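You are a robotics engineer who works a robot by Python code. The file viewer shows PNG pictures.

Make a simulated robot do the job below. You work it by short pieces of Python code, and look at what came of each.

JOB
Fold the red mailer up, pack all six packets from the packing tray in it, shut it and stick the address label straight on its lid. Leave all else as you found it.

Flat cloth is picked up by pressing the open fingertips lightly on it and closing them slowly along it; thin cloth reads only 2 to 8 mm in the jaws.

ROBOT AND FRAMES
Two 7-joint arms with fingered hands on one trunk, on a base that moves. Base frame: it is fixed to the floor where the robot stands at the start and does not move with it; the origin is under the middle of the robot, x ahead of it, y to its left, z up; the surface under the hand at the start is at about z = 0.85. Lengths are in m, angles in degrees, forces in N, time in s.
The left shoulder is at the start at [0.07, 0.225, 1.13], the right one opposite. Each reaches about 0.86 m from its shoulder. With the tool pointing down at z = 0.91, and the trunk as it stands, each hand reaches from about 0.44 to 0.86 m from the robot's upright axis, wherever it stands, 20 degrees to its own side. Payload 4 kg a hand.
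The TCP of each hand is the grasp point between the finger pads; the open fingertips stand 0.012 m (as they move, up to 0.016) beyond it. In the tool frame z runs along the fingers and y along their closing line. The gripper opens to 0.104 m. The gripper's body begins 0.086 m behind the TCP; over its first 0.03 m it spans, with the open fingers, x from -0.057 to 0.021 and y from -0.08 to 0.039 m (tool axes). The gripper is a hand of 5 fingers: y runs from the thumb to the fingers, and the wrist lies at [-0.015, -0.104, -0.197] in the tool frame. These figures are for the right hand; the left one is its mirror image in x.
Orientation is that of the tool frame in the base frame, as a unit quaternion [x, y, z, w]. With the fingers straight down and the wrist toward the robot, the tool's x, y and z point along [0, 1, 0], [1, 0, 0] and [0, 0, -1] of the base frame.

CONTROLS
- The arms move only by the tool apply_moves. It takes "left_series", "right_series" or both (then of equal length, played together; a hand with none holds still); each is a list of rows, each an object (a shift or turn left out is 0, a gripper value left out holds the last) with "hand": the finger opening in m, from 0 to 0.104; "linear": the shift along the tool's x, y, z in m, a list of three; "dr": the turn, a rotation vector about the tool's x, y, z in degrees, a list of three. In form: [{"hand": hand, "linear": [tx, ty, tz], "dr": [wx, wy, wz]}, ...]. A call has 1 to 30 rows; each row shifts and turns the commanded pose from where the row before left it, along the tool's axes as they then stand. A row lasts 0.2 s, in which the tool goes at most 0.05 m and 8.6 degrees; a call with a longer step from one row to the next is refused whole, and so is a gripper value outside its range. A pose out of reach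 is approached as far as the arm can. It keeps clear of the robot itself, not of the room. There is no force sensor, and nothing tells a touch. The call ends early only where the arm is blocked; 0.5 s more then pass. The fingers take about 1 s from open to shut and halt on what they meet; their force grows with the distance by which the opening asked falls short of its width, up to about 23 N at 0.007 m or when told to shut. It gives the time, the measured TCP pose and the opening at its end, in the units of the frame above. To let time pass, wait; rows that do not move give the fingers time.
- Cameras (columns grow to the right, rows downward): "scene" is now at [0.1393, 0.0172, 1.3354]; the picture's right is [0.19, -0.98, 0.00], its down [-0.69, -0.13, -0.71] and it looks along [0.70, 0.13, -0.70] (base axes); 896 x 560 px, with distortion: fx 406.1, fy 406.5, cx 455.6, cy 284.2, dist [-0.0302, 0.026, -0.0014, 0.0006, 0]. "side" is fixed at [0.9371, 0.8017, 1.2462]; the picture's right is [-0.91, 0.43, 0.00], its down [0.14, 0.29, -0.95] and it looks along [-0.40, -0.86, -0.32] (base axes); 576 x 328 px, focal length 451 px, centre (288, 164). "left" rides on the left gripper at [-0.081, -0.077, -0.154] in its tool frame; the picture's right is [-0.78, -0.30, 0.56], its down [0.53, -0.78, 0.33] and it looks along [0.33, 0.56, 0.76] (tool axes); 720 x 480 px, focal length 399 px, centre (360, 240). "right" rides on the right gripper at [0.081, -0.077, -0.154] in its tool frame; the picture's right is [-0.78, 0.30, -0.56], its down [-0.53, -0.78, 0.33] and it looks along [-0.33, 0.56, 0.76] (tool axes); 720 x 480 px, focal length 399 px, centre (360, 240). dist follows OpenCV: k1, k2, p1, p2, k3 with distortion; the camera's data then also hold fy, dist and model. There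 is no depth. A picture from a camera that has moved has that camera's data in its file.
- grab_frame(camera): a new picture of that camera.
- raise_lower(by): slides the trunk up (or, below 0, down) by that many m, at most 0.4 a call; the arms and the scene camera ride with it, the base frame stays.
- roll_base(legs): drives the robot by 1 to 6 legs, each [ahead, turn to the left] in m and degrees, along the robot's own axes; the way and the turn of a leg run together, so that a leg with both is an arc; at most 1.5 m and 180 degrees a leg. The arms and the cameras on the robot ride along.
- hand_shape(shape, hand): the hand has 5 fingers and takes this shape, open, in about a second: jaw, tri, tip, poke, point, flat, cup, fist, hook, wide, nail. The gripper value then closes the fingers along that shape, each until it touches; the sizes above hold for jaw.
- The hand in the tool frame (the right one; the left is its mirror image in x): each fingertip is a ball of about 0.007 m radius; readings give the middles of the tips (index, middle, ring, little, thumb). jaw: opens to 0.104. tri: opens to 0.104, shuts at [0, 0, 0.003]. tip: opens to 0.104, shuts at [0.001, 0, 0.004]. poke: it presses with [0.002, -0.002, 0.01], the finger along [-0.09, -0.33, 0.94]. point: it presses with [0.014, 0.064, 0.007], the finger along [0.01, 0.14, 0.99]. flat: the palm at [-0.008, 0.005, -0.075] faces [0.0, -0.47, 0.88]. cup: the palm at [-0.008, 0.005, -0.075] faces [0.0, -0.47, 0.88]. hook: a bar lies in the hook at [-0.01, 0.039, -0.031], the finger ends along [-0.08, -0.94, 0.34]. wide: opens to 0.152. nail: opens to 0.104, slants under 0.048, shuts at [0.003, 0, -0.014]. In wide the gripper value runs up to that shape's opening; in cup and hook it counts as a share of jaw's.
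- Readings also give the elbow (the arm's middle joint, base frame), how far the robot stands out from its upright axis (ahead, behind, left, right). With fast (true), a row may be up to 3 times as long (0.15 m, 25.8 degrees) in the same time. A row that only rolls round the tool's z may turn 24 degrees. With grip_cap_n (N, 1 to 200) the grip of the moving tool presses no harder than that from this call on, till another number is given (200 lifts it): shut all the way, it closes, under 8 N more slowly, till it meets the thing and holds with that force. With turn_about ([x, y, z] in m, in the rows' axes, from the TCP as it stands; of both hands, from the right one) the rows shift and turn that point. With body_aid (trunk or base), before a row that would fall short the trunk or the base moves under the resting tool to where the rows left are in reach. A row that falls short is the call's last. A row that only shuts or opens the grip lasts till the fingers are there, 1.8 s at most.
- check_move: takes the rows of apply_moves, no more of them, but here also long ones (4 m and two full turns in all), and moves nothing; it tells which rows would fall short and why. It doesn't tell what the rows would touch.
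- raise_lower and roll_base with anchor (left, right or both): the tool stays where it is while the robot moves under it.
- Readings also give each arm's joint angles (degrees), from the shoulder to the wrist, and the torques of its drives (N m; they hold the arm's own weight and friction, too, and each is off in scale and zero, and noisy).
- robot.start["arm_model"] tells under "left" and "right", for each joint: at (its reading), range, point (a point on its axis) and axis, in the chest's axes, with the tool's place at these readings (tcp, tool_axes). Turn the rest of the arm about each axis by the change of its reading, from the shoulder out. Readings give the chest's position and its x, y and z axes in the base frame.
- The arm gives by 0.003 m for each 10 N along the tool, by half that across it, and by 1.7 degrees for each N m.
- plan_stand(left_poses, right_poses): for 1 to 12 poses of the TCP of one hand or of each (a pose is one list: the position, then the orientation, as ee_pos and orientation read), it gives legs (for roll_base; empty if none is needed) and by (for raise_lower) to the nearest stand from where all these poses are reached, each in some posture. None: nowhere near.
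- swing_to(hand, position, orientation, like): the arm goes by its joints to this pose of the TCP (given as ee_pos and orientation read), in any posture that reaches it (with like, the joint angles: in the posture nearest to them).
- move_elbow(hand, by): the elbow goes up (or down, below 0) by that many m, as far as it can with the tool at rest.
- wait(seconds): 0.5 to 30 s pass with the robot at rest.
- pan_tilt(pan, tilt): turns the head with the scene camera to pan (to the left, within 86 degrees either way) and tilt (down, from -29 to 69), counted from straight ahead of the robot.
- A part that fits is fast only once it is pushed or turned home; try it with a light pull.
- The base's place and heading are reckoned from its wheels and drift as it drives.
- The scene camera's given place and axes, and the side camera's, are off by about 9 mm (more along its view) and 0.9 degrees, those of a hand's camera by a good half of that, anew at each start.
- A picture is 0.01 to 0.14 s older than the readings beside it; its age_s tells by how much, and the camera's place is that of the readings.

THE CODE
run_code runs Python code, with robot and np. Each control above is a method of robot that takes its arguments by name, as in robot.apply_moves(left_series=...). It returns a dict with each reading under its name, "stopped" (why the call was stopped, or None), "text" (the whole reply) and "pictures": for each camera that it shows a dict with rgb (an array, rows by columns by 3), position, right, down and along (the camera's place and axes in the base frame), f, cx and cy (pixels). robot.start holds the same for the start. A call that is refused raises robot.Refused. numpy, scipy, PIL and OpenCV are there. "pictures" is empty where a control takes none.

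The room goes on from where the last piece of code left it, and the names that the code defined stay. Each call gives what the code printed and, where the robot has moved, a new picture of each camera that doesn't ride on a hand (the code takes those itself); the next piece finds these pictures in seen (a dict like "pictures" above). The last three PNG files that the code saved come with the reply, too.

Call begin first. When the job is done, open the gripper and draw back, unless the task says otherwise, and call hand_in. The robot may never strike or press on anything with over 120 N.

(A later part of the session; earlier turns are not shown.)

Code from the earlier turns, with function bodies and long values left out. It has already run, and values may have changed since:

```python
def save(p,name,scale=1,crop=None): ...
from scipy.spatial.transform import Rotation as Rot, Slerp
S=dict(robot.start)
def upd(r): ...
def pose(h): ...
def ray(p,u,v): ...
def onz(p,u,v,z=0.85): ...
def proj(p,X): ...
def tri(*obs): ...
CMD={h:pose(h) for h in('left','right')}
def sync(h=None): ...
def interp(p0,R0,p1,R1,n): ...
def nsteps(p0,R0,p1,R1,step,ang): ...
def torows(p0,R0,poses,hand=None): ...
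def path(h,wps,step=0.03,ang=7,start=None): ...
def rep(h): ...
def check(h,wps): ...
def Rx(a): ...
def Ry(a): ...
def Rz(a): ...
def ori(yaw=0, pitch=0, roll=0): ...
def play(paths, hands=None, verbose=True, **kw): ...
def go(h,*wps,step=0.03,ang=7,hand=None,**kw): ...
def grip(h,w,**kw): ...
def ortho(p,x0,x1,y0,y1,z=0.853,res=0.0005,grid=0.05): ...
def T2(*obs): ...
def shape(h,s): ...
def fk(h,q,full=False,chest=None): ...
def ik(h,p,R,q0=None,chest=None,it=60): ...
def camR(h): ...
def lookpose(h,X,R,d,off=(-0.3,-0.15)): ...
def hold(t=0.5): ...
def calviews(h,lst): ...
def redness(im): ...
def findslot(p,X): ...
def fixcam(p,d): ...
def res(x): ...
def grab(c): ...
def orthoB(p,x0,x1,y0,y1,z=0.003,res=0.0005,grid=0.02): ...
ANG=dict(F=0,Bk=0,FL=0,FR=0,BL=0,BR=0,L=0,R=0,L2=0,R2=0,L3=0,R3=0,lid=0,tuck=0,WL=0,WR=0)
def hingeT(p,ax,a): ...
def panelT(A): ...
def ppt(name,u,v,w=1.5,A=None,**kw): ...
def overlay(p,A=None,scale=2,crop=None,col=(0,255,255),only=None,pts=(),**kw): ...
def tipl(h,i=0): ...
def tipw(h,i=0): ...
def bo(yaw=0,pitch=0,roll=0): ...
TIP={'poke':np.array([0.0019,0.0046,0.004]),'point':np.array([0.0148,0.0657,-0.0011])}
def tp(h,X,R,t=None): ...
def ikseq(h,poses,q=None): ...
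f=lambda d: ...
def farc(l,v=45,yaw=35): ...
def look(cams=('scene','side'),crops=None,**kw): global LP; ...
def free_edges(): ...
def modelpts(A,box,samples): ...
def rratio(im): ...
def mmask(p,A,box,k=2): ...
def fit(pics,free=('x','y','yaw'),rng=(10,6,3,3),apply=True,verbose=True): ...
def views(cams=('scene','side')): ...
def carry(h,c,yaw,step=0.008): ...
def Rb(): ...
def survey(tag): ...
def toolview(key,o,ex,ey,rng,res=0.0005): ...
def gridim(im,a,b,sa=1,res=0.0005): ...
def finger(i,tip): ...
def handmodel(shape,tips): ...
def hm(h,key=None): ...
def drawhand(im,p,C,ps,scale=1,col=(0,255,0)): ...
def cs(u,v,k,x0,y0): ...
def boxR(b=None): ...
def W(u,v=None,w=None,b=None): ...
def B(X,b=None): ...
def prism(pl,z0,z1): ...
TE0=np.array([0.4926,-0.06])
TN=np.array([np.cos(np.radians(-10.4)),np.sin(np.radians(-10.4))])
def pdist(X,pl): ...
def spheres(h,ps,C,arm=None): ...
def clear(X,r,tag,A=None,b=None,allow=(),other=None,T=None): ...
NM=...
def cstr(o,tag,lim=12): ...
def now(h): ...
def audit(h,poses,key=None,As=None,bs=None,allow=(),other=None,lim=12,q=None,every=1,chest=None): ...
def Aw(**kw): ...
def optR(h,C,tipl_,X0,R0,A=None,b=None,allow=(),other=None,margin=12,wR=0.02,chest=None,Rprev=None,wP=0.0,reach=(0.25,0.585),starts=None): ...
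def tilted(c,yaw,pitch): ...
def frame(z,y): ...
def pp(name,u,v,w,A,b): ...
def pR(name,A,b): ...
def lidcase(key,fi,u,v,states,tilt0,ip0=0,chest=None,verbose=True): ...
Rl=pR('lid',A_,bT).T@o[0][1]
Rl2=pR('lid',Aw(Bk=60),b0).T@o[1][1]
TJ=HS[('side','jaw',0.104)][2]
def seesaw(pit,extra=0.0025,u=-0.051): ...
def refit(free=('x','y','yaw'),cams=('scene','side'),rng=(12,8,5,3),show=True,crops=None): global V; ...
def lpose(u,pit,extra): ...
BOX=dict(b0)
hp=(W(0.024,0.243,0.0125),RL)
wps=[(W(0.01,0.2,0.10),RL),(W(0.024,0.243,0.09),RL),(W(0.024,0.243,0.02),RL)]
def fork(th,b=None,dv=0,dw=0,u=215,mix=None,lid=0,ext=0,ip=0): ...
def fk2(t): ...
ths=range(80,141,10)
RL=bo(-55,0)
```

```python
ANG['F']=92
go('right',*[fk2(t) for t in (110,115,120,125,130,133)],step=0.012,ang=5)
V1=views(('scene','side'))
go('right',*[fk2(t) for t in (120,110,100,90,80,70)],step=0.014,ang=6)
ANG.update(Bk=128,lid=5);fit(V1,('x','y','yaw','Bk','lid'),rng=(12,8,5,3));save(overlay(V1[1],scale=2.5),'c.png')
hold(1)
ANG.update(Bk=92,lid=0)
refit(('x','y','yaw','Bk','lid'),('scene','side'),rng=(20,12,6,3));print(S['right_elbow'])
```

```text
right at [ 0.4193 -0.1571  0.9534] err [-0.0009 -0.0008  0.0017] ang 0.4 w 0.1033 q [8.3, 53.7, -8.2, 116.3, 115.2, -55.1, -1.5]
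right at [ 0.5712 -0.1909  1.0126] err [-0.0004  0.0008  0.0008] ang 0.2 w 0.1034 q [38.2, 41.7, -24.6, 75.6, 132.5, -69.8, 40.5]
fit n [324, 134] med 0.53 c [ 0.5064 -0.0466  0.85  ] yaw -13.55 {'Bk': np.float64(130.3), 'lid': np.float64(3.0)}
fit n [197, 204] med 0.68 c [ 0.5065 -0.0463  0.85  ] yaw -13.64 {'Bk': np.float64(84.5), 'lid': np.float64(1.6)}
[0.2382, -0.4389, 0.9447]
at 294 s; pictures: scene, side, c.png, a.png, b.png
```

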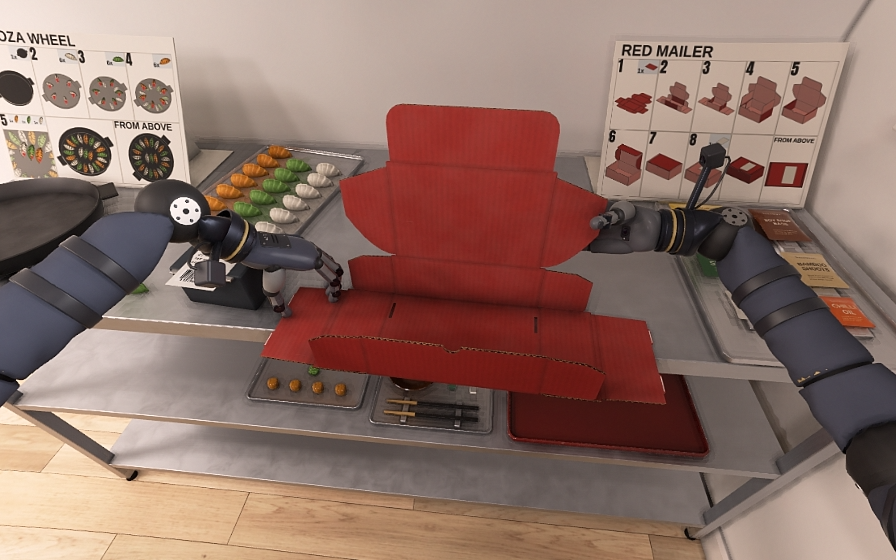

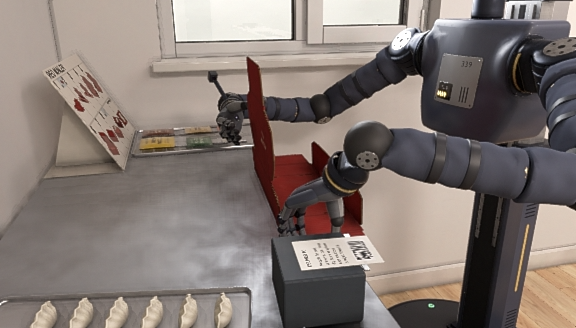

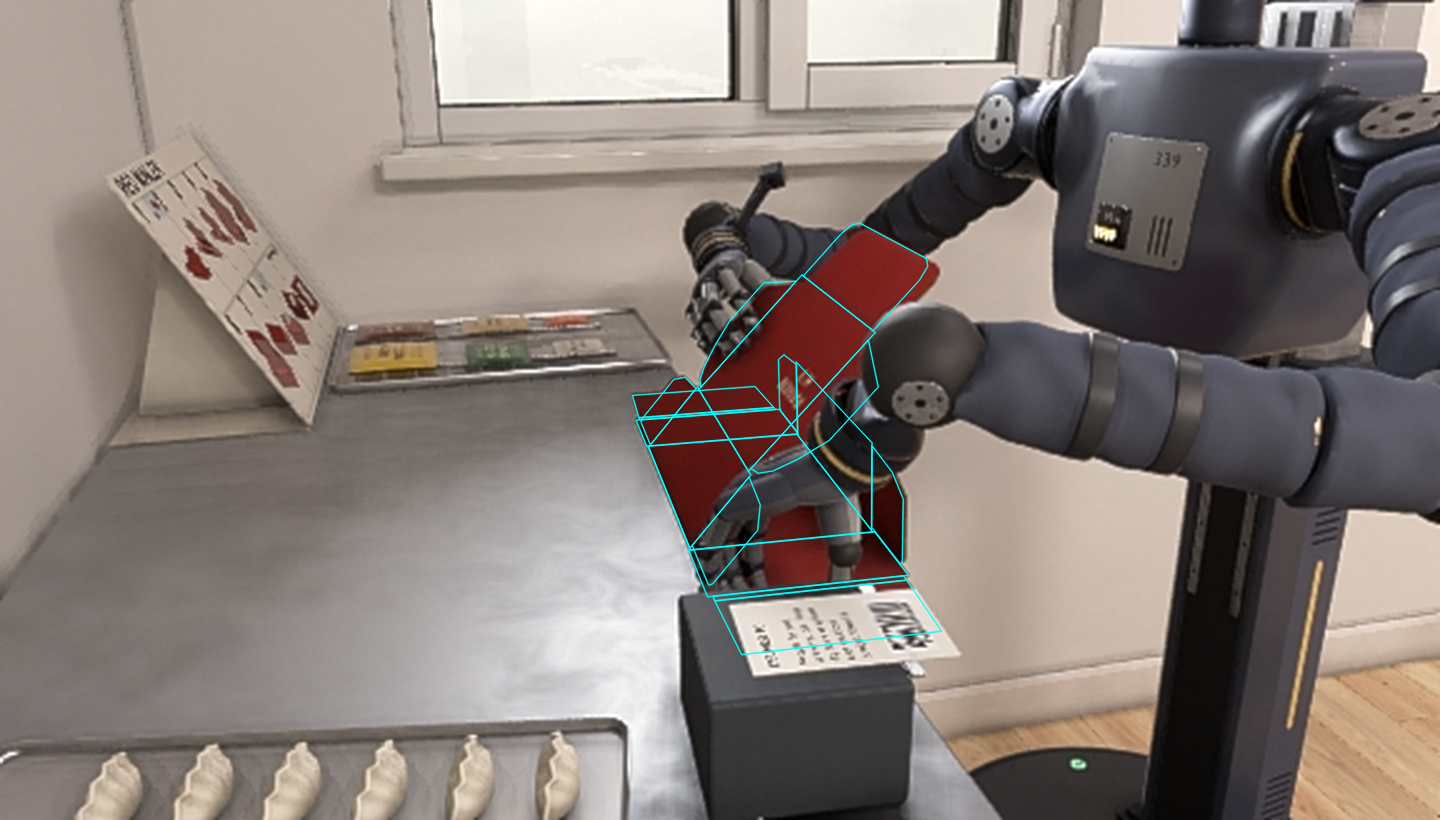

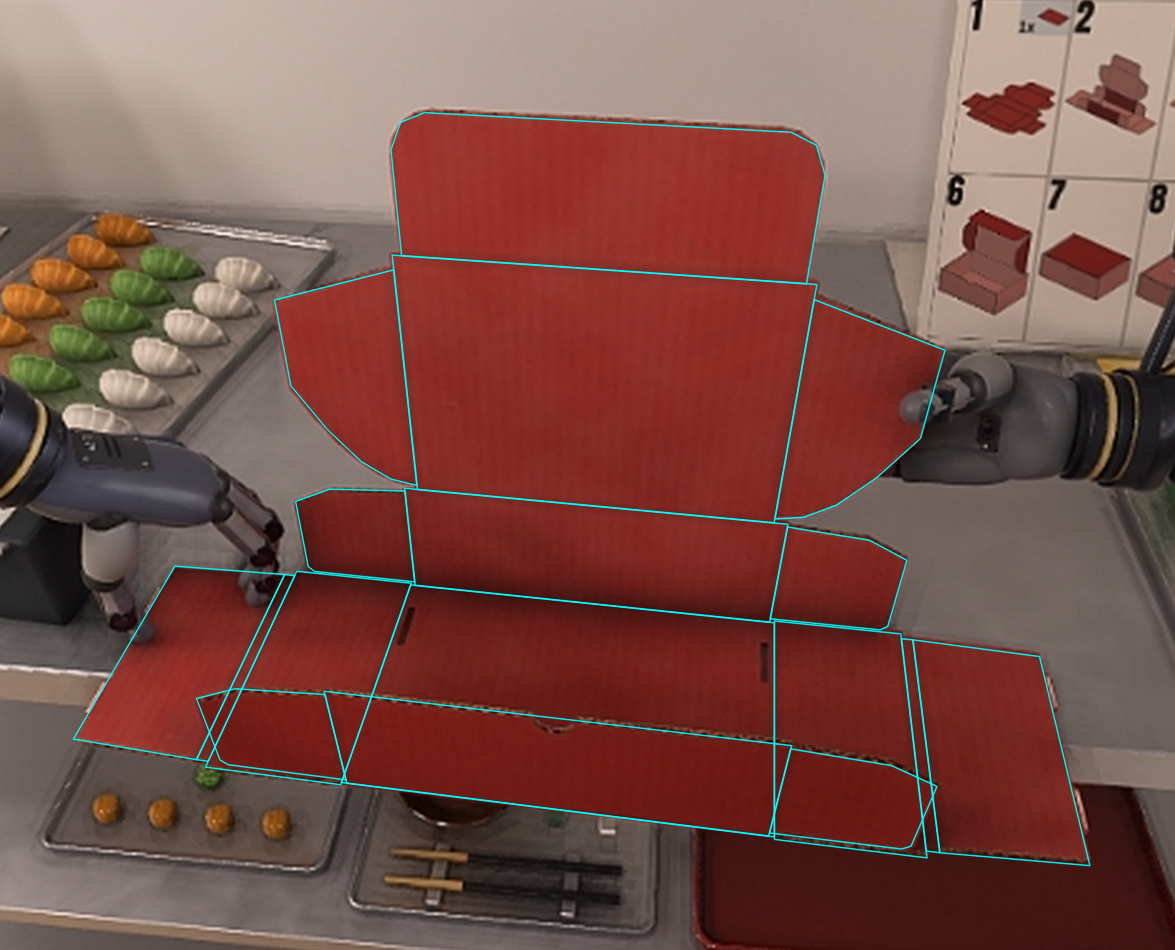

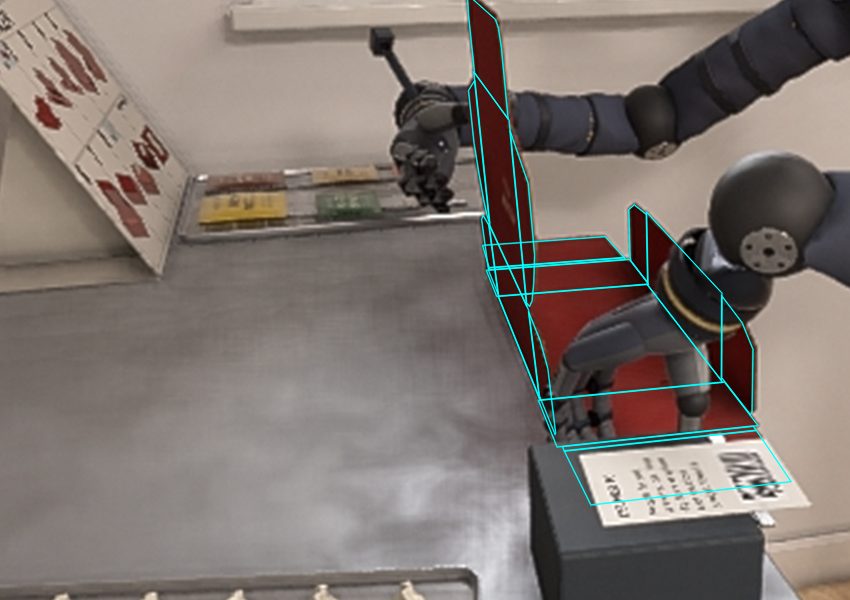

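```python
X,r,tag=now('right');print(cstr(clear(X,r,tag),tag,20))
go('right',fork(76,dv=-45),step=0.012);hold(1)
refit(('x','y','yaw','Bk','lid','F'),('scene','side','right'),rng=(12,6,3),show=False)
X,r,tag=now('right');print(cstr(clear(X,r,tag),tag,20))
```

```text
WR/thbP:-1
right at [ 0.5463 -0.232   1.0153] err [ 0.0003 -0.0003  0.0018] ang 0.4 w 0.1034 q [33.3, 46.7, -19.6, 78.1, 134.9, -72.6, 36.4]
fit n [199, 208, 134] med 0.73 c [ 0.5067 -0.0466  0.85  ] yaw -13.54 {'Bk': np.float64(84.5), 'lid': np.float64(1.4), 'F': np.float64(95.3)}
WR/ring:19
at 296 s; pictures: scene, side
```

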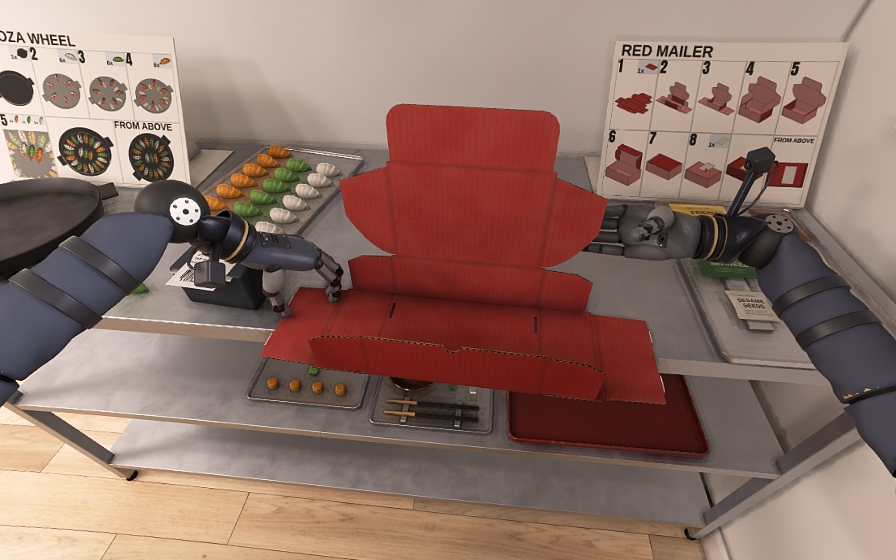

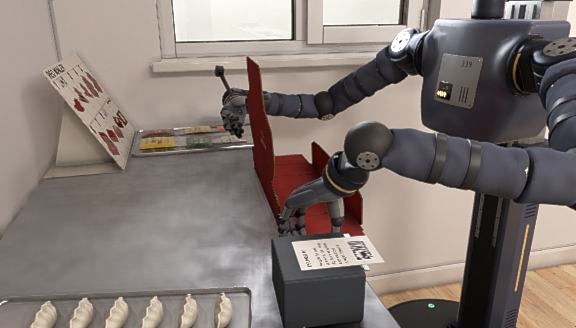

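```python
go('right',fork(78,dv=-10),fork(80),*[fk2(t) for t in (90,100,110,115,120,125,130,135)],step=0.012,ang=5)
V1=views(('scene','side'))
go('right',*[fk2(t) for t in (120,110,100,95)],fork(88,dv=-10),fork(83,dv=-25),step=0.01,ang=4)
A0=dict(ANG);ANG.update(Bk=133,lid=4);fit(V1,('x','y','yaw','Bk','lid'),rng=(12,8,5,3))
hold(1)
ANG.update(Bk=92,lid=0)
refit(('x','y','yaw','Bk','lid'),('scene','side','right'),rng=(20,12,6,3),show=False)
X,r,tag=now('right');print(cstr(clear(X,r,tag),tag,20))
```

```text
right at [ 0.4166 -0.1532  0.949 ] err [0.0007 0.0014 0.0021] ang 0.6 w 0.1039 q [7.1, 54.4, -8.4, 117.8, 114.6, -52.9, -2.9]
right at [ 0.532  -0.2076  1.0143] err [0.0001 0.0003 0.0014] ang 0.6 w 0.1039 q [31.2, 46.9, -20.0, 84.0, 134.5, -67.9, 30.9]
fit n [336, 129] med 0.83 c [ 0.5053 -0.0464  0.85  ] yaw -13.89 {'Bk': np.float64(131.8), 'lid': np.float64(3.8)}
fit n [203, 186, 99] med 0.74 c [ 0.504  -0.0464  0.85  ] yaw -13.64 {'Bk': np.float64(95.7), 'lid': np.float64(2.1)}
WR/thbP:20
at 306 s; pictures: scene, side
```

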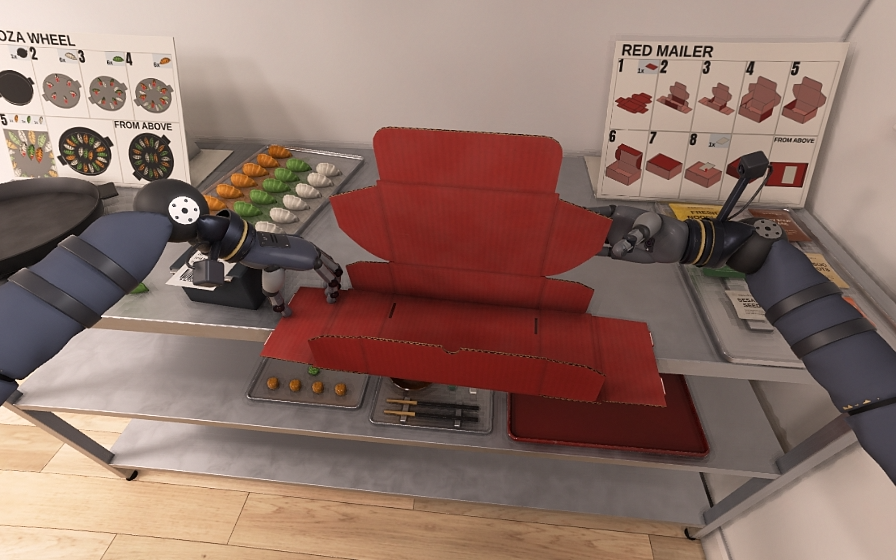

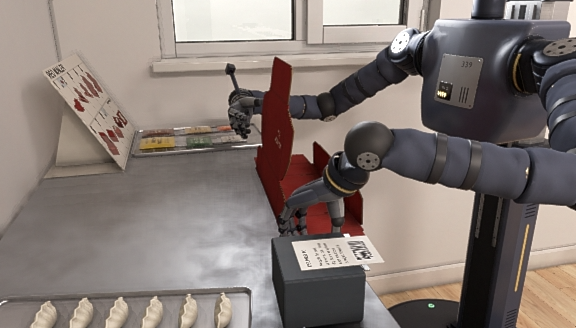

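```python
go('right',fork(84,dv=0),fork(73,dv=0),fork(78,dv=-20),fork(80,dv=-110),step=0.01,ang=3)
go('left',(CMD['left'][0]+[0,0,0.025],None),step=0.006)
ANG.update(Bk=88,lid=1.5)
refit(('x','y','yaw','Bk','lid','F'),('scene','side','right'),show=False)
go('left',(W(0.0,0.23,0.13),bo(-55,0)))
# two-finger push from the front
def fpush(h,u,w=0.016):
    s=1 if h=='left' else -1
    return tp(h,W(u,0.085*s,w),bo(-45*s,50),'point')
for h in('left','right'):
    print(h);audit(h,[fpush(h,-0.11),fpush(h,-0.085)],key='point',lim=25,q=[10,40,-55,125,-40,-35,75])
```

```text
right at [ 0.5163 -0.2911  1.0158] err [-0.0008  0.0012  0.0023] ang 0.6 w 0.1039 q [28.6, 53.0, -15.3, 76.4, 140.7, -78.5, 29.1]
left at [0.5879 0.1846 0.8772] err [-0.0007  0.0007  0.0012] ang 0.3 w 0.0568 q [62.2, 43.6, -56.7, 85.4, 89.4, -70.0, -34.6]
fit n [205, 204, 190] med 0.72 c [ 0.5046 -0.046   0.85  ] yaw -13.77 {'Bk': np.float64(87.4), 'lid': np.float64(1.6), 'F': np.float64(95.9)}
left at [0.5576 0.1761 0.9828] err [-0.0018 -0.0012  0.0028] ang 0.0 w 0.0568 q [71.5, 46.1, -54.0, 93.2, 94.3, -79.4, -26.5]
left
0 [0.409 0.105 0.818]  [ -9  49 -23 118 -48  23  85] 
1 [0.433 0.099 0.818]  [ -3  48 -27 115 -49  23  87] F/idx:2 FL/litP:9 base/idx:9 L/litP:9 L2/litP:23
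right
0 [ 0.35  -0.136  0.818]  [-28  59 -33 134 -91 -27 117] 
1 [ 0.374 -0.142  0.818]  [-25  58 -32 132 -87 -24 118] F/idx:2 FR/litP:9 base/idx:9 R/litP:9 R2/litP:23
at 313 s; pictures: scene, side
```

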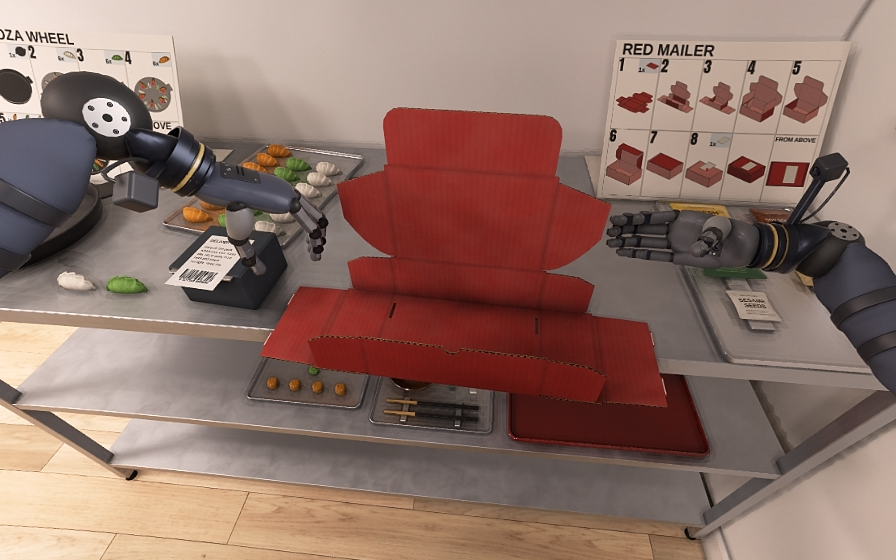

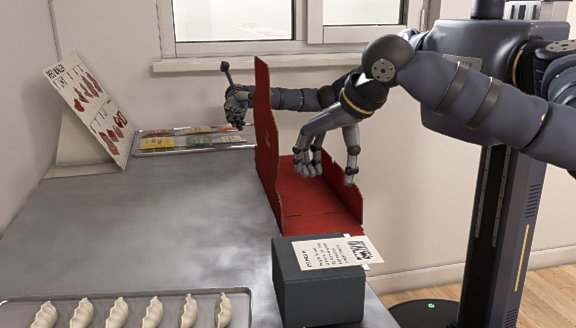

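```python
def safe(h,wps,key=None,lim=10,step=0.03,ang=7,allow=(),A=None,do=True,force=False,hand=None,useother=True,**kw):
    ps_=path(h,wps,0.012,4,start=CMD[h]);C=hm(h,key);q=S[h+'_joint angles'];o_=now('left' if h=='right' else 'right')[:2] if useother else None
    worst={};T=panelT(A or ANG)
    for i,p_ in enumerate(ps_):
        q,e,pts=ik(h,*p_,q,it=15);X,r,tag=spheres(h,p_,C,pts);o=clear(X,r,tag,None,None,allow,o_,T)
        for n,v in o.items():
            if v.min()<worst.get(n,(99,))[0]: worst[n]=(v.min(),NM[int(tag[v.argmin()])],round(i/len(ps_),2))
    bad={n:v for n,v in worst.items() if v[0]<lim}
    t=check(h,wps);okr=t.startswith('every')
    print(h,'clear:',' '.join('%s/%s:%.0f@%.2f'%(n,v[1],v[0],v[2]) for n,v in sorted(worst.items(),key=lambda x:x[1][0]) if v[0]<lim+10),'' if okr else t[:350])
    if do and okr and (force or not bad): return go(h,*wps,step=step,ang=ang,hand=hand,**kw)
    print('  NOT MOVED');return False
RR=bo(50,12)
safe('right',[(np.array([0.48,-0.36,1.05]),fork(115)[1]),(np.array([0.47,-0.36,1.05]),ori(65,15))])
grip('right',0.02)
safe('right',[(W(0.0,-0.06,0.14),bo(60,12)),(W(0.01,-0.04,0.11),RR),(W(0.02,-0.04,0.028),RR)],do=False)
```

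```text
right clear:  
right at [ 0.4691 -0.3585  1.0543] err [-0.0009  0.0015  0.0043] ang 0.3 w 0.1039 q [36.7, 64.4, -1.1, 97.3, 110.5, -92.3, -40.3]
right w 0.0207
right clear: Bk/lit:6@0.97 lid/litP:8@0.97 WR/litP:9@0.33 base/thb:11@0.97 table/thb:14@0.97 
  NOT MOVED
at 320 s; pictures: scene, side
```

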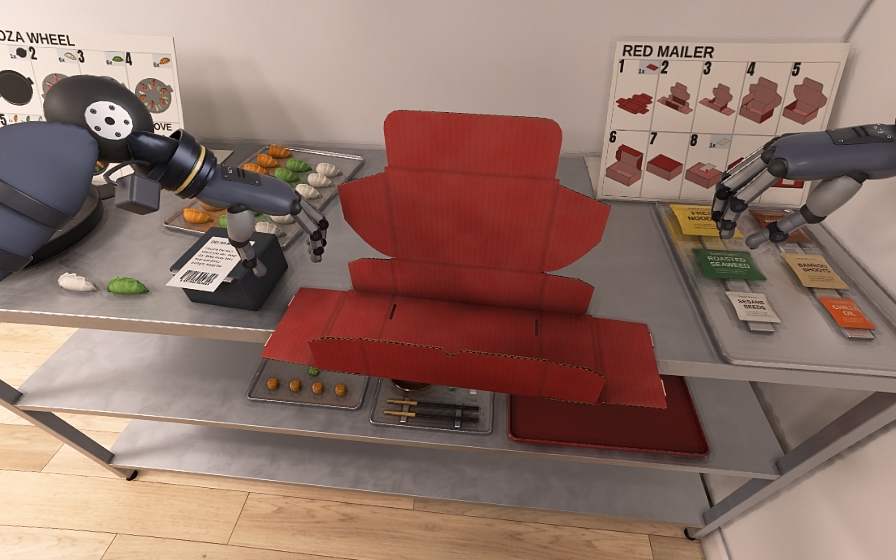

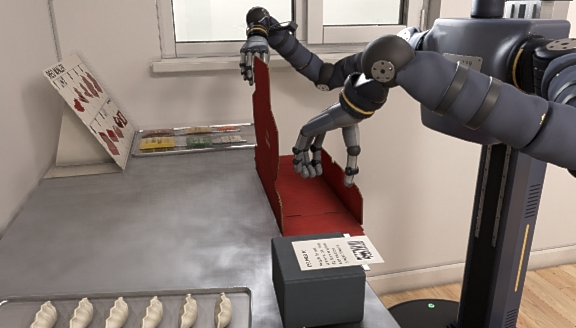

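```python
grip('right',0.075)
RR=bo(48,6)
ok=safe('right',[(W(-0.02,-0.2,0.16),bo(65,10)),(W(-0.008,-0.045,0.13),RR),(W(-0.002,-0.045,0.032),RR)],lim=5)
if ok:
    X,r,tag=now('right');o=clear(X,r,tag);print(cstr(o,tag,25),B(X[o['Bk'].argmin()]))
    d=o['Bk'].min()/1000
    go('right',(CMD['right'][0]+boxR()@[d+0.038,0,0],None),step=0.005)
    go('right',(CMD['right'][0]-boxR()@[0.008,0,0],None),step=0.005)
    BOX['c']=W(0.035,0,0);BOX['yaw']+=2.5;ANG['Bk']=85
    refit(('x','y','yaw','Bk','lid','F'),rng=(20,12,6,3));print('edge u',-(BOX['c'][:2]-TE0)@TN)
```

```text
right w 0.0755
right clear: Bk/lit:11@0.97 base/thb:13@0.97 lid/lit:14@0.89 
right at [ 0.4913 -0.089   0.8833] err [-0.0007  0.0003  0.0013] ang 0.4 w 0.0755 q [42.6, 38.5, -46.4, 124.1, 42.2, -78.2, 28.4]
Bk/lit:12 base/thb:15 F/thbP:18 lid/litP:19 table/thb:21 [ 0.0585 -0.0406  0.0519]
right at [ 0.5392 -0.1006  0.8836] err [-0.0011  0.0005  0.0016] ang 0.4 w 0.0755 q [45.7, 37.1, -45.4, 114.1, 45.9, -74.5, 21.7]
right at [ 0.5315 -0.0986  0.8838] err [-0.0011  0.0006  0.0018] ang 0.5 w 0.0755 q [45.2, 37.4, -45.5, 115.9, 45.2, -75.1, 22.9]
fit n [180, 199] med 0.56 c [ 0.5331 -0.0602  0.85  ] yaw -7.93 {'Bk': np.float64(84.3), 'lid': np.float64(0.5), 'F': np.float64(94.0)}
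edge u -0.039864319080647206
at 328 s; pictures: scene, side, a.png, b.png
```

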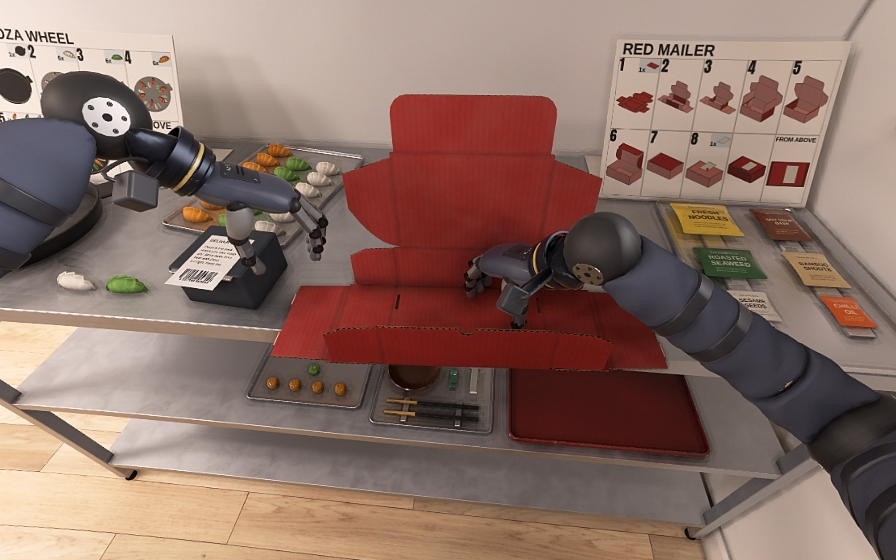

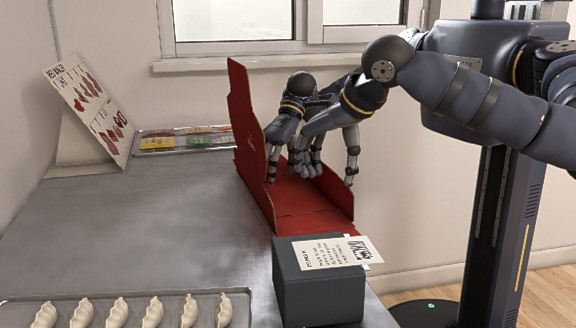

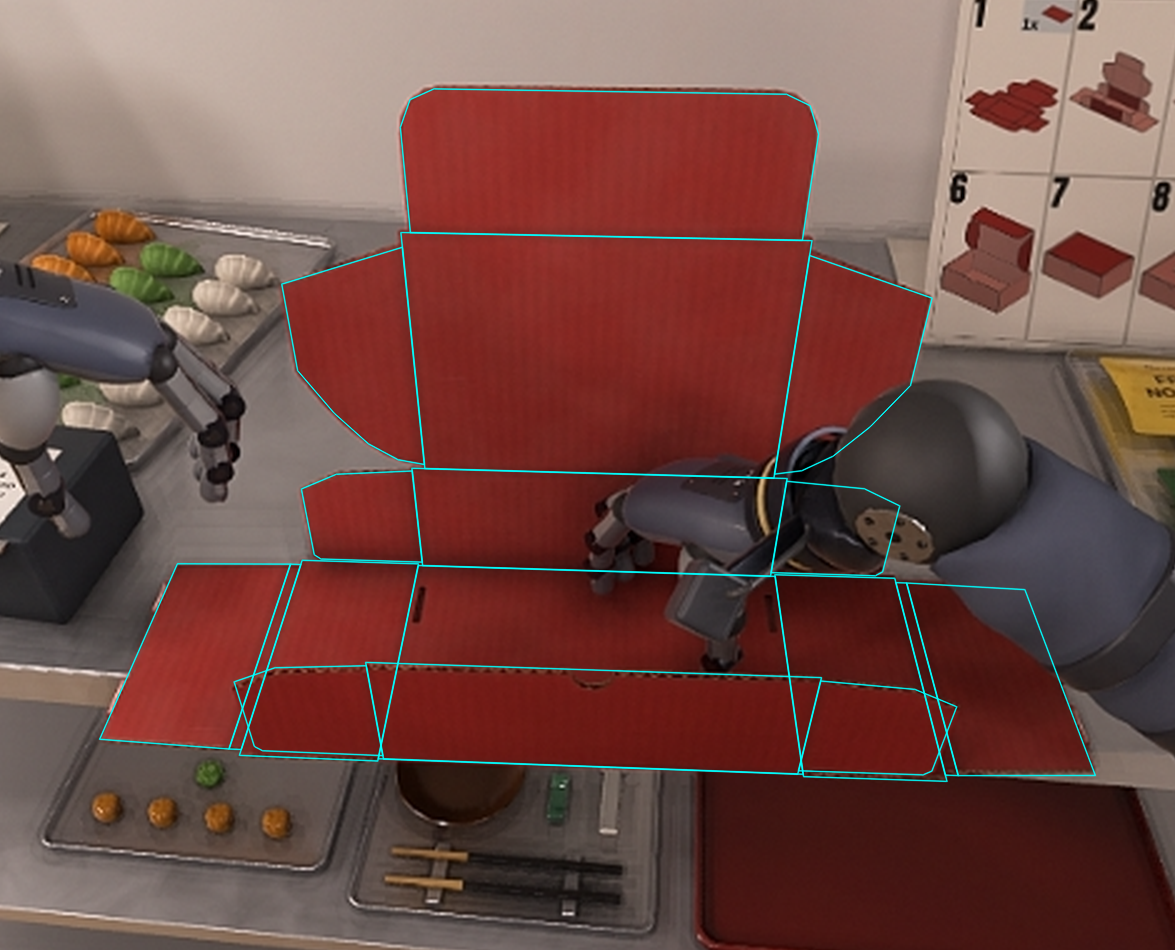

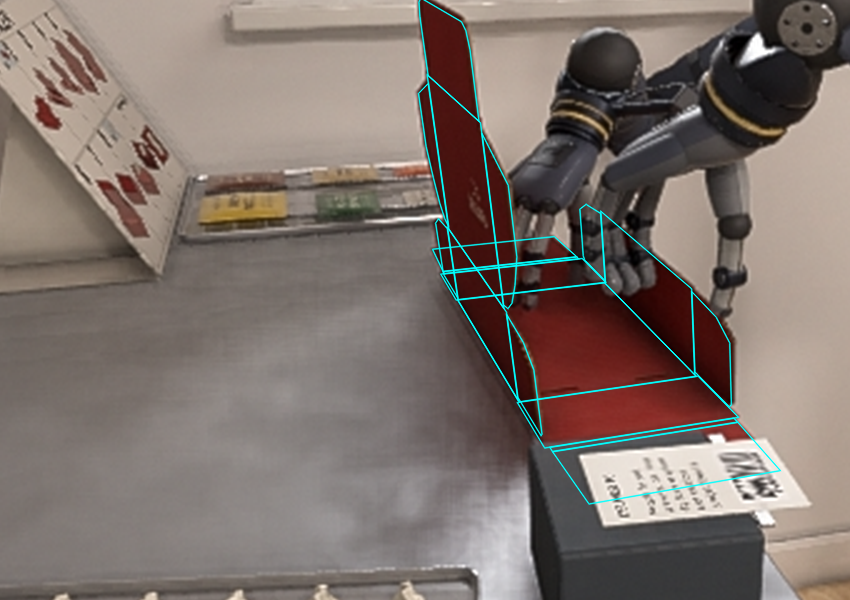

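```python
def holdpose(h,u,v,w,yaw=82,lean=3):
    s=1 if h=='right' else -1
    return (W(u,v,w),boxR()@Ry(-lean)@ori(s*yaw,0))
go('right',(W(0.0,-0.04,0.035),holdpose('right',0,0,0)[1]),step=0.015)
X,r,tag=now('right');print(cstr(clear(X,r,tag),tag,25))
shape('left','point')
def planarc(h,key,panel,uvw,angname,angs,Rn,allow,A0=None,margin=10,wR=0.01,other=None,fi=0):
    C=hm(h,key);sg=np.array([1,1,1] if h=='right' else [-1,1,1])
    tl=TIP[key]*sg if isinstance(key,str) and key in TIP else C[(C[:,4]==fi)][-1,:3]
    out=[];As=[];Rp=None
    for k,a in enumerate(angs):
        A=dict(A0 or ANG);A.update(a if isinstance(a,dict) else {angname:a})
        x=uvw(a) if callable(uvw) else uvw
        ps,c=optR(h,C,tl,pp(panel,*x,A,BOX),Rn(a),A,None,allow,other,margin,wR,Rprev=Rp,wP=0.01)
        Rp=ps[1];out.append(ps);As.append(A)
    return out,As
def desc(R):
    Rl_=boxR().T@R;z=Rl_[:,2];y=Rl_[:,1];x=Rl_[:,0]
    yaw=np.degrees(np.arctan2(-x[0],x[1]));return 'yaw %.0f pitch %.0f xtilt %.0f'%(yaw,np.degrees(np.arctan2(y[2],-z[2])),np.degrees(np.arcsin(x[2])))
oth=now('right')[:2]
angs=[-12,0,20,45,70,95,115,135]
FLp,FLa=planarc('left','point','FL',(-76.5-30,171,-7),'FL',angs,lambda a: bo(-np.interp(a,[0,135],[45,100]),22),[('FL',[0])],other=oth)
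audit('left',FLp,'point',FLa,other=oth,lim=18);print([desc(p[1]) for p in FLp])
BLp,BLa=planarc('left','point','BL',(76.5+30,171,-7),'BL',angs,lambda a: bo(-np.interp(a,[0,135],[110,70]),15),[('BL',[0])],A0=Aw(FL=95),other=oth)
audit('left',BLp,'point',BLa,other=oth,lim=18);print([desc(p[1]) for p in BLp])
```

```text
right at [ 0.5269 -0.0983  0.8888] err [-0.0007  0.0015  0.0038] ang 0.2 w 0.0755 q [53.7, 36.7, -47.8, 101.8, 76.9, -76.5, -24.8]
base/idx:24
0 [0.437 0.172 0.854]  [  5  71 -35 135  12 -22  34] FL/idx:0
1 [0.449 0.174 0.854]  [ 18  73 -46 131  27 -18  27] FL/idx:1
2 [0.473 0.173 0.854]  [ 50  74 -74 123  69 -13  -7] FL/idx:1
3 [0.502 0.163 0.853]  [ 57  67 -76 111 112 -23 -48] FL/idx:1
4 [0.524 0.143 0.852]  [ 57  59 -71 101 122 -35 -62] FL/idx:1
5 [0.537 0.121 0.857]  [ 65  48 -74  88 123 -54 -62] FL/idx:1
6 [0.542 0.099 0.853]  [ 65  39 -72  74 130 -67 -72] FL/idx:1
7 [0.543 0.077 0.851]  [ 69  26 -74  56 132 -85 -81] FL/idx:1
['yaw -35 pitch 31 xtilt 13', 'yaw -38 pitch 29 xtilt 9', 'yaw -45 pitch 27 xtilt 6', 'yaw -54 pitch 25 xtilt 3', 'yaw -63 pitch 25 xtilt 2', 'yaw -75 pitch 19 xtilt -3', 'yaw -86 pitch 22 xtilt -7', 'yaw -100 pitch 23 xtilt -11']
0 [0.651 0.157 0.883]  [ 33  44 -47 102  18 -14 -36] BL/idx:-6 L3/thbP:15 L2/thbP:16 L/thb:17 table/thbP:18
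1 [0.646 0.162 0.886]  [ 40  50 -56 102  24  -8 -38] BL/idx:-6 L3/thbP:17
2 [0.639 0.161 0.866]  [ 81  35 -93  55 143 -65 -89] BL/idxP:-1
3 [0.606 0.156 0.87 ]  [ 84  34 -98  55 143 -70 -73] BL/idx:1
4 [0.596 0.137 0.868]  [ 82  33 -96  55 145 -72 -80] BL/idx:1
5 [0.584 0.114 0.865]  [ 80  40 -94  71 144 -56 -80] BL/idx:1
6 [0.581 0.094 0.861]  [ 77  42 -92  77 145 -47 -81] BL/idx:1 FL/idxP:15
7 [0.582 0.075 0.86 ]  [ 76  43 -93  84 143 -36 -78] BL/idx:1 FL/thb:12
['yaw -48 pitch 29 xtilt 70', 'yaw -57 pitch 25 xtilt 72', 'yaw -81 pitch 16 xtilt 4', 'yaw -76 pitch 11 xtilt -12', 'yaw -84 pitch 16 xtilt -9', 'yaw -80 pitch 20 xtilt -2', 'yaw -76 pitch 24 xtilt 0', 'yaw -71 pitch 26 xtilt 3']
at 331 s; pictures: scene, side
```

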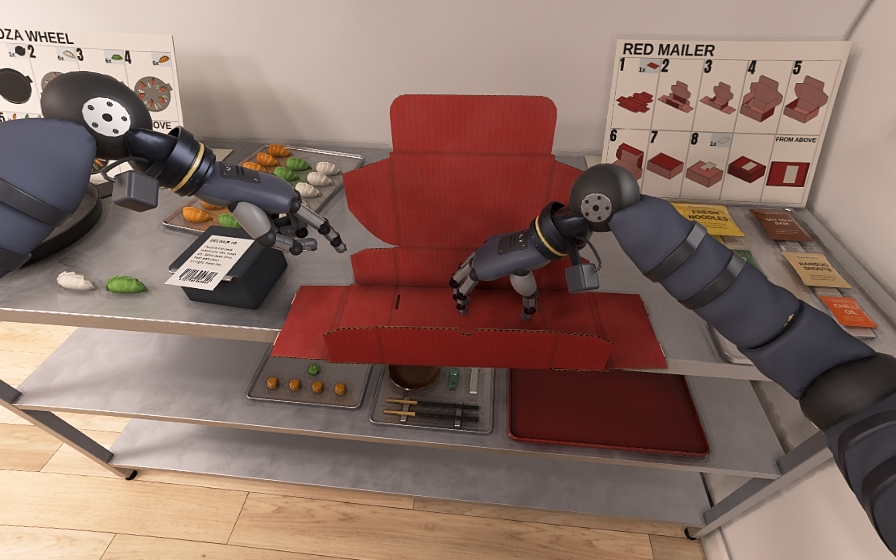

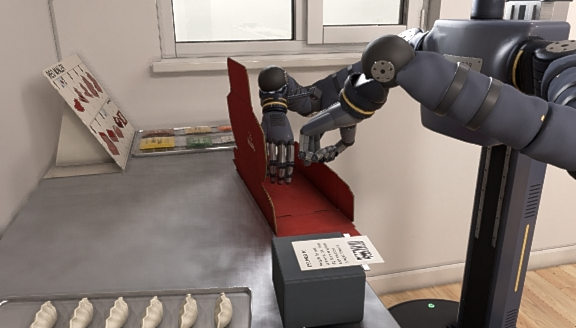

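```python
angs=[-10,0,20,45,70,95,115,135]
for key,hh,y0,p0 in[(('tip',0.104),35,-35,0),(('tip',0.07),35,-40,0),('poke',40,-60,10),('point',35,-60,10)]:
    print(key)
    P_,A_=planarc('left',key,'BL',lambda a:(76.5+hh,115+np.interp(a,[0,45],[64,57]),-7),'BL',angs,lambda a: bo(np.interp(a,[0,135],[y0,-75]),np.interp(a,[0,135],[p0,15])),[('BL',[0])],A0=Aw(FL=95),other=oth,wR=0.02)
    audit('left',P_,key,A_,other=oth,lim=14);print([desc(p[1]) for p in P_])
```

```text
('tip', 0.104)
0 [0.614 0.125 0.918]  [ 81  20 -68  55  83 -93  13] BL/idx:0 WL/palm:10
1 [0.605 0.13  0.92 ]  [ 81  21 -68  55  85 -95  12] BL/idx:0 WL/palm:10
2 [0.592 0.152 0.897]  [ 68  30 -54  55 104 -88 -20] BL/idx:-0
3 [0.576 0.146 0.891]  [ 64  31 -51  59 107 -87 -30] BL/idx:0
4 [0.56  0.13  0.883]  [ 56  37 -48  75 106 -76 -35] BL/idx:0 L3/thb:10 table/thb:13
5 [0.554 0.109 0.883]  [ 55  38 -49  85  99 -70 -35] BL/idx:0 L3/thb:10 table/thb:13
6 [0.558 0.09  0.883]  [ 56  37 -51  89  94 -67 -38] BL/idx:0 L3/thb:10 L2/thb:10 L/thb:12 FL/idxP:12 table/thb:13
7 [0.569 0.072 0.883]  [ 57  34 -52  87  91 -67 -42] BL/idx:-0 L/thb:10 L2/thb:11 table/thb:13 L3/thb:14
['yaw -13 pitch -33 xtilt -12', 'yaw -13 pitch -35 xtilt -13', 'yaw -41 pitch -8 xtilt -36', 'yaw -55 pitch 1 xtilt -34', 'yaw -62 pitch 12 xtilt -24', 'yaw -64 pitch 12 xtilt -13', 'yaw -68 pitch 11 xtilt -4', 'yaw -72 pitch 11 xtilt 1']
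('tip', 0.07)
0 [0.631 0.129 0.9  ]  [ 76  23 -64  56  88 -84  -9] BL/idx:0
1 [0.621 0.132 0.904]  [ 77  23 -65  56  88 -88  -6] BL/idx:0
2 [0.6   0.133 0.903]  [ 73  27 -61  60  94 -87  -6] BL/idx:-0
3 [0.576 0.125 0.894]  [ 62  34 -52  70 103 -78 -11] BL/idx:0
4 [0.557 0.109 0.887]  [ 51  39 -47  82 106 -66 -17] BL/idx:0
5 [0.546 0.084 0.883]  [ 46  39 -45  87 106 -58 -18] BL/idx:0 L/thb:9 table/thb:12
6 [0.544 0.063 0.883]  [ 46  40 -48  94  98 -50  -8] BL/idx:0 L/thb:9 table/thb:12
7 [0.578 0.055 0.883]  [ 53  35 -50  91  92 -58 -57] BL/idx:-0 L/thb:9 table/thb:12
['yaw -32 pitch -19 xtilt -17', 'yaw -30 pitch -23 xtilt -17', 'yaw -30 pitch -20 xtilt -26', 'yaw -38 pitch -4 xtilt -37', 'yaw -47 pitch 12 xtilt -35', 'yaw -50 pitch 20 xtilt -35', 'yaw -45 pitch 20 xtilt -33', 'yaw -78 pitch 18 xtilt 16']
poke
0 [0.658 0.103 0.892]  [ 73  22 -60  56  89 -74 -23] BL/idx:1
1 [0.648 0.107 0.893]  [ 72  23 -59  56  91 -76 -24] BL/idx:2 WL/palm:13
2 [0.627 0.107 0.894]  [ 67  26 -54  56 101 -78 -27] BL/idx:2 WL/palm:12
3 [0.604 0.096 0.895]  [ 57  29 -46  64 110 -72 -32] BL/idx:1 WL/idxP:10
4 [0.585 0.08  0.897]  [ 51  32 -43  73 111 -65 -34] BL/idx:1
5 [0.573 0.058 0.898]  [ 32  37 -36  97 103 -34 -40] BL/idx:1
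6 [0.574 0.037 0.899]  [ 40  32 -38  90 106 -51 -64] BL/idx:-0 printer/arm:8 FL/thbP:10
7 [0.58  0.018 0.898]  [ 46  25 -38  77 112 -64 -82] BL/idx:-1 printer/arm:1 FL/thbP:9
['yaw -44 pitch -4 xtilt -14', 'yaw -45 pitch -4 xtilt -16', 'yaw -49 pitch 3 xtilt -27', 'yaw -57 pitch 20 xtilt -33', 'yaw -60 pitch 27 xtilt -30', 'yaw -51 pitch 45 xtilt -14', 'yaw -68 pitch 40 xtilt 6', 'yaw -82 pitch 40 xtilt 14']
point
0 [0.629 0.154 0.91 ]  [ 80  22 -68  55  83 -90 -14] BL/idx:0
1 [0.619 0.162 0.903]  [ 77  25 -64  55  89 -89 -17] BL/idx:0
2 [0.602 0.165 0.887]  [ 69  30 -55  55 101 -87 -29] BL/idx:1
3 [0.59  0.157 0.879]  [ 64  31 -52  58 105 -86 -42] BL/idx:1
4 [0.577 0.139 0.873]  [ 57  36 -48  72 106 -76 -47] BL/idx:1
5 [0.571 0.114 0.868]  [ 51  37 -45  80 106 -67 -53] BL/idx:1
6 [0.574 0.094 0.867]  [ 49  36 -45  83 103 -63 -55] BL/idx:1
7 [0.582 0.075 0.866]  [ 48  35 -46  84 100 -59 -57] BL/idx:1 FL/thb:11
['yaw -38 pitch -25 xtilt -8', 'yaw -38 pitch -21 xtilt -16', 'yaw -49 pitch -6 xtilt -28', 'yaw -63 pitch 5 xtilt -24', 'yaw -68 pitch 14 xtilt -16', 'yaw -70 pitch 21 xtilt -7', 'yaw -71 pitch 23 xtilt -2', 'yaw -71 pitch 24 xtilt 3']
at 331 s; pictures: none, as the robot has not moved
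```

```python
def dense(h,keys,angs,Xf,a0,a1,da=5,key='point'):
    sl=Slerp(angs,Rot.from_matrix([k[1] for k in keys]));n=max(1,int(np.ceil(abs(a1-a0)/da)))
    return [tp(h,Xf(a),sl(np.clip(a,angs[0],angs[-1])).as_matrix(),key) for a in np.linspace(a0,a1,n+1)]
BLp,BLang=P_,list(angs)
go('right',holdpose('right',0.0,-0.04,0.018),step=0.01);go('right',holdpose('right',0.0,-0.04,0.005),step=0.005)
print(S['right_joint torques'],[round(B(tipw('right',i))[2],4) for i in (0,1,4)])
FLang=[-12,0,20,45,70,95,115,135]
XFL=lambda a: pp('FL',-76.5-30,171,-7,Aw(FL=a),BOX)
pre=dense('left',FLp,FLang,XFL,-14,-14)[0]
ok=safe('left',[(W(-0.09,0.22,0.13),bo(-50,15)),(pre[0]+[-0.005,0,0.06],pre[1]),pre],lim=6)
if ok:
    go('left',*dense('left',FLp,FLang,XFL,-10,70),step=0.01,ang=5)
    ANG['FL']=68;refit(('x','y','yaw','F','FL'),('scene','side','left'))
```

```text
right at [ 0.5274 -0.0995  0.8709] err [-0.0002  0.0003  0.0029] ang 0.2 w 0.0755 q [51.9, 36.8, -48.3, 101.5, 75.7, -74.8, -25.7]
right at [ 0.527  -0.0993  0.8641] err [-0.0006  0.0005  0.0091] ang 0.4 w 0.0756 q [51.2, 36.7, -48.6, 101.0, 75.1, -73.9, -26.3]
[9.6, 3.33, 1.72, 1.05, -0.15, -0.29, -0.22] [np.float64(0.0104), np.float64(0.0106), np.float64(0.0106)]
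left clear: FL/idx:14@0.95 
left at [0.4336 0.1724 0.8576] err [-0.0017  0.0009  0.003 ] ang 0.1 w 0.0 q [9.5, 73.7, -40.7, 136.1, 6.0, -21.9, 41.4]
left at [0.5224 0.1467 0.8537] err [-0.0014  0.0033  0.002 ] ang 0.6 w 0.0 q [59.3, 59.8, -75.5, 100.2, 127.1, -33.7, -65.9]
fit n [175, 226, 80] med 0.57 c [ 0.5526 -0.0709  0.85  ] yaw -18.62 {'F': np.float64(96.7), 'FL': np.float64(68.0)}
at 340 s; pictures: scene, side, a.png, b.png, c.png
```

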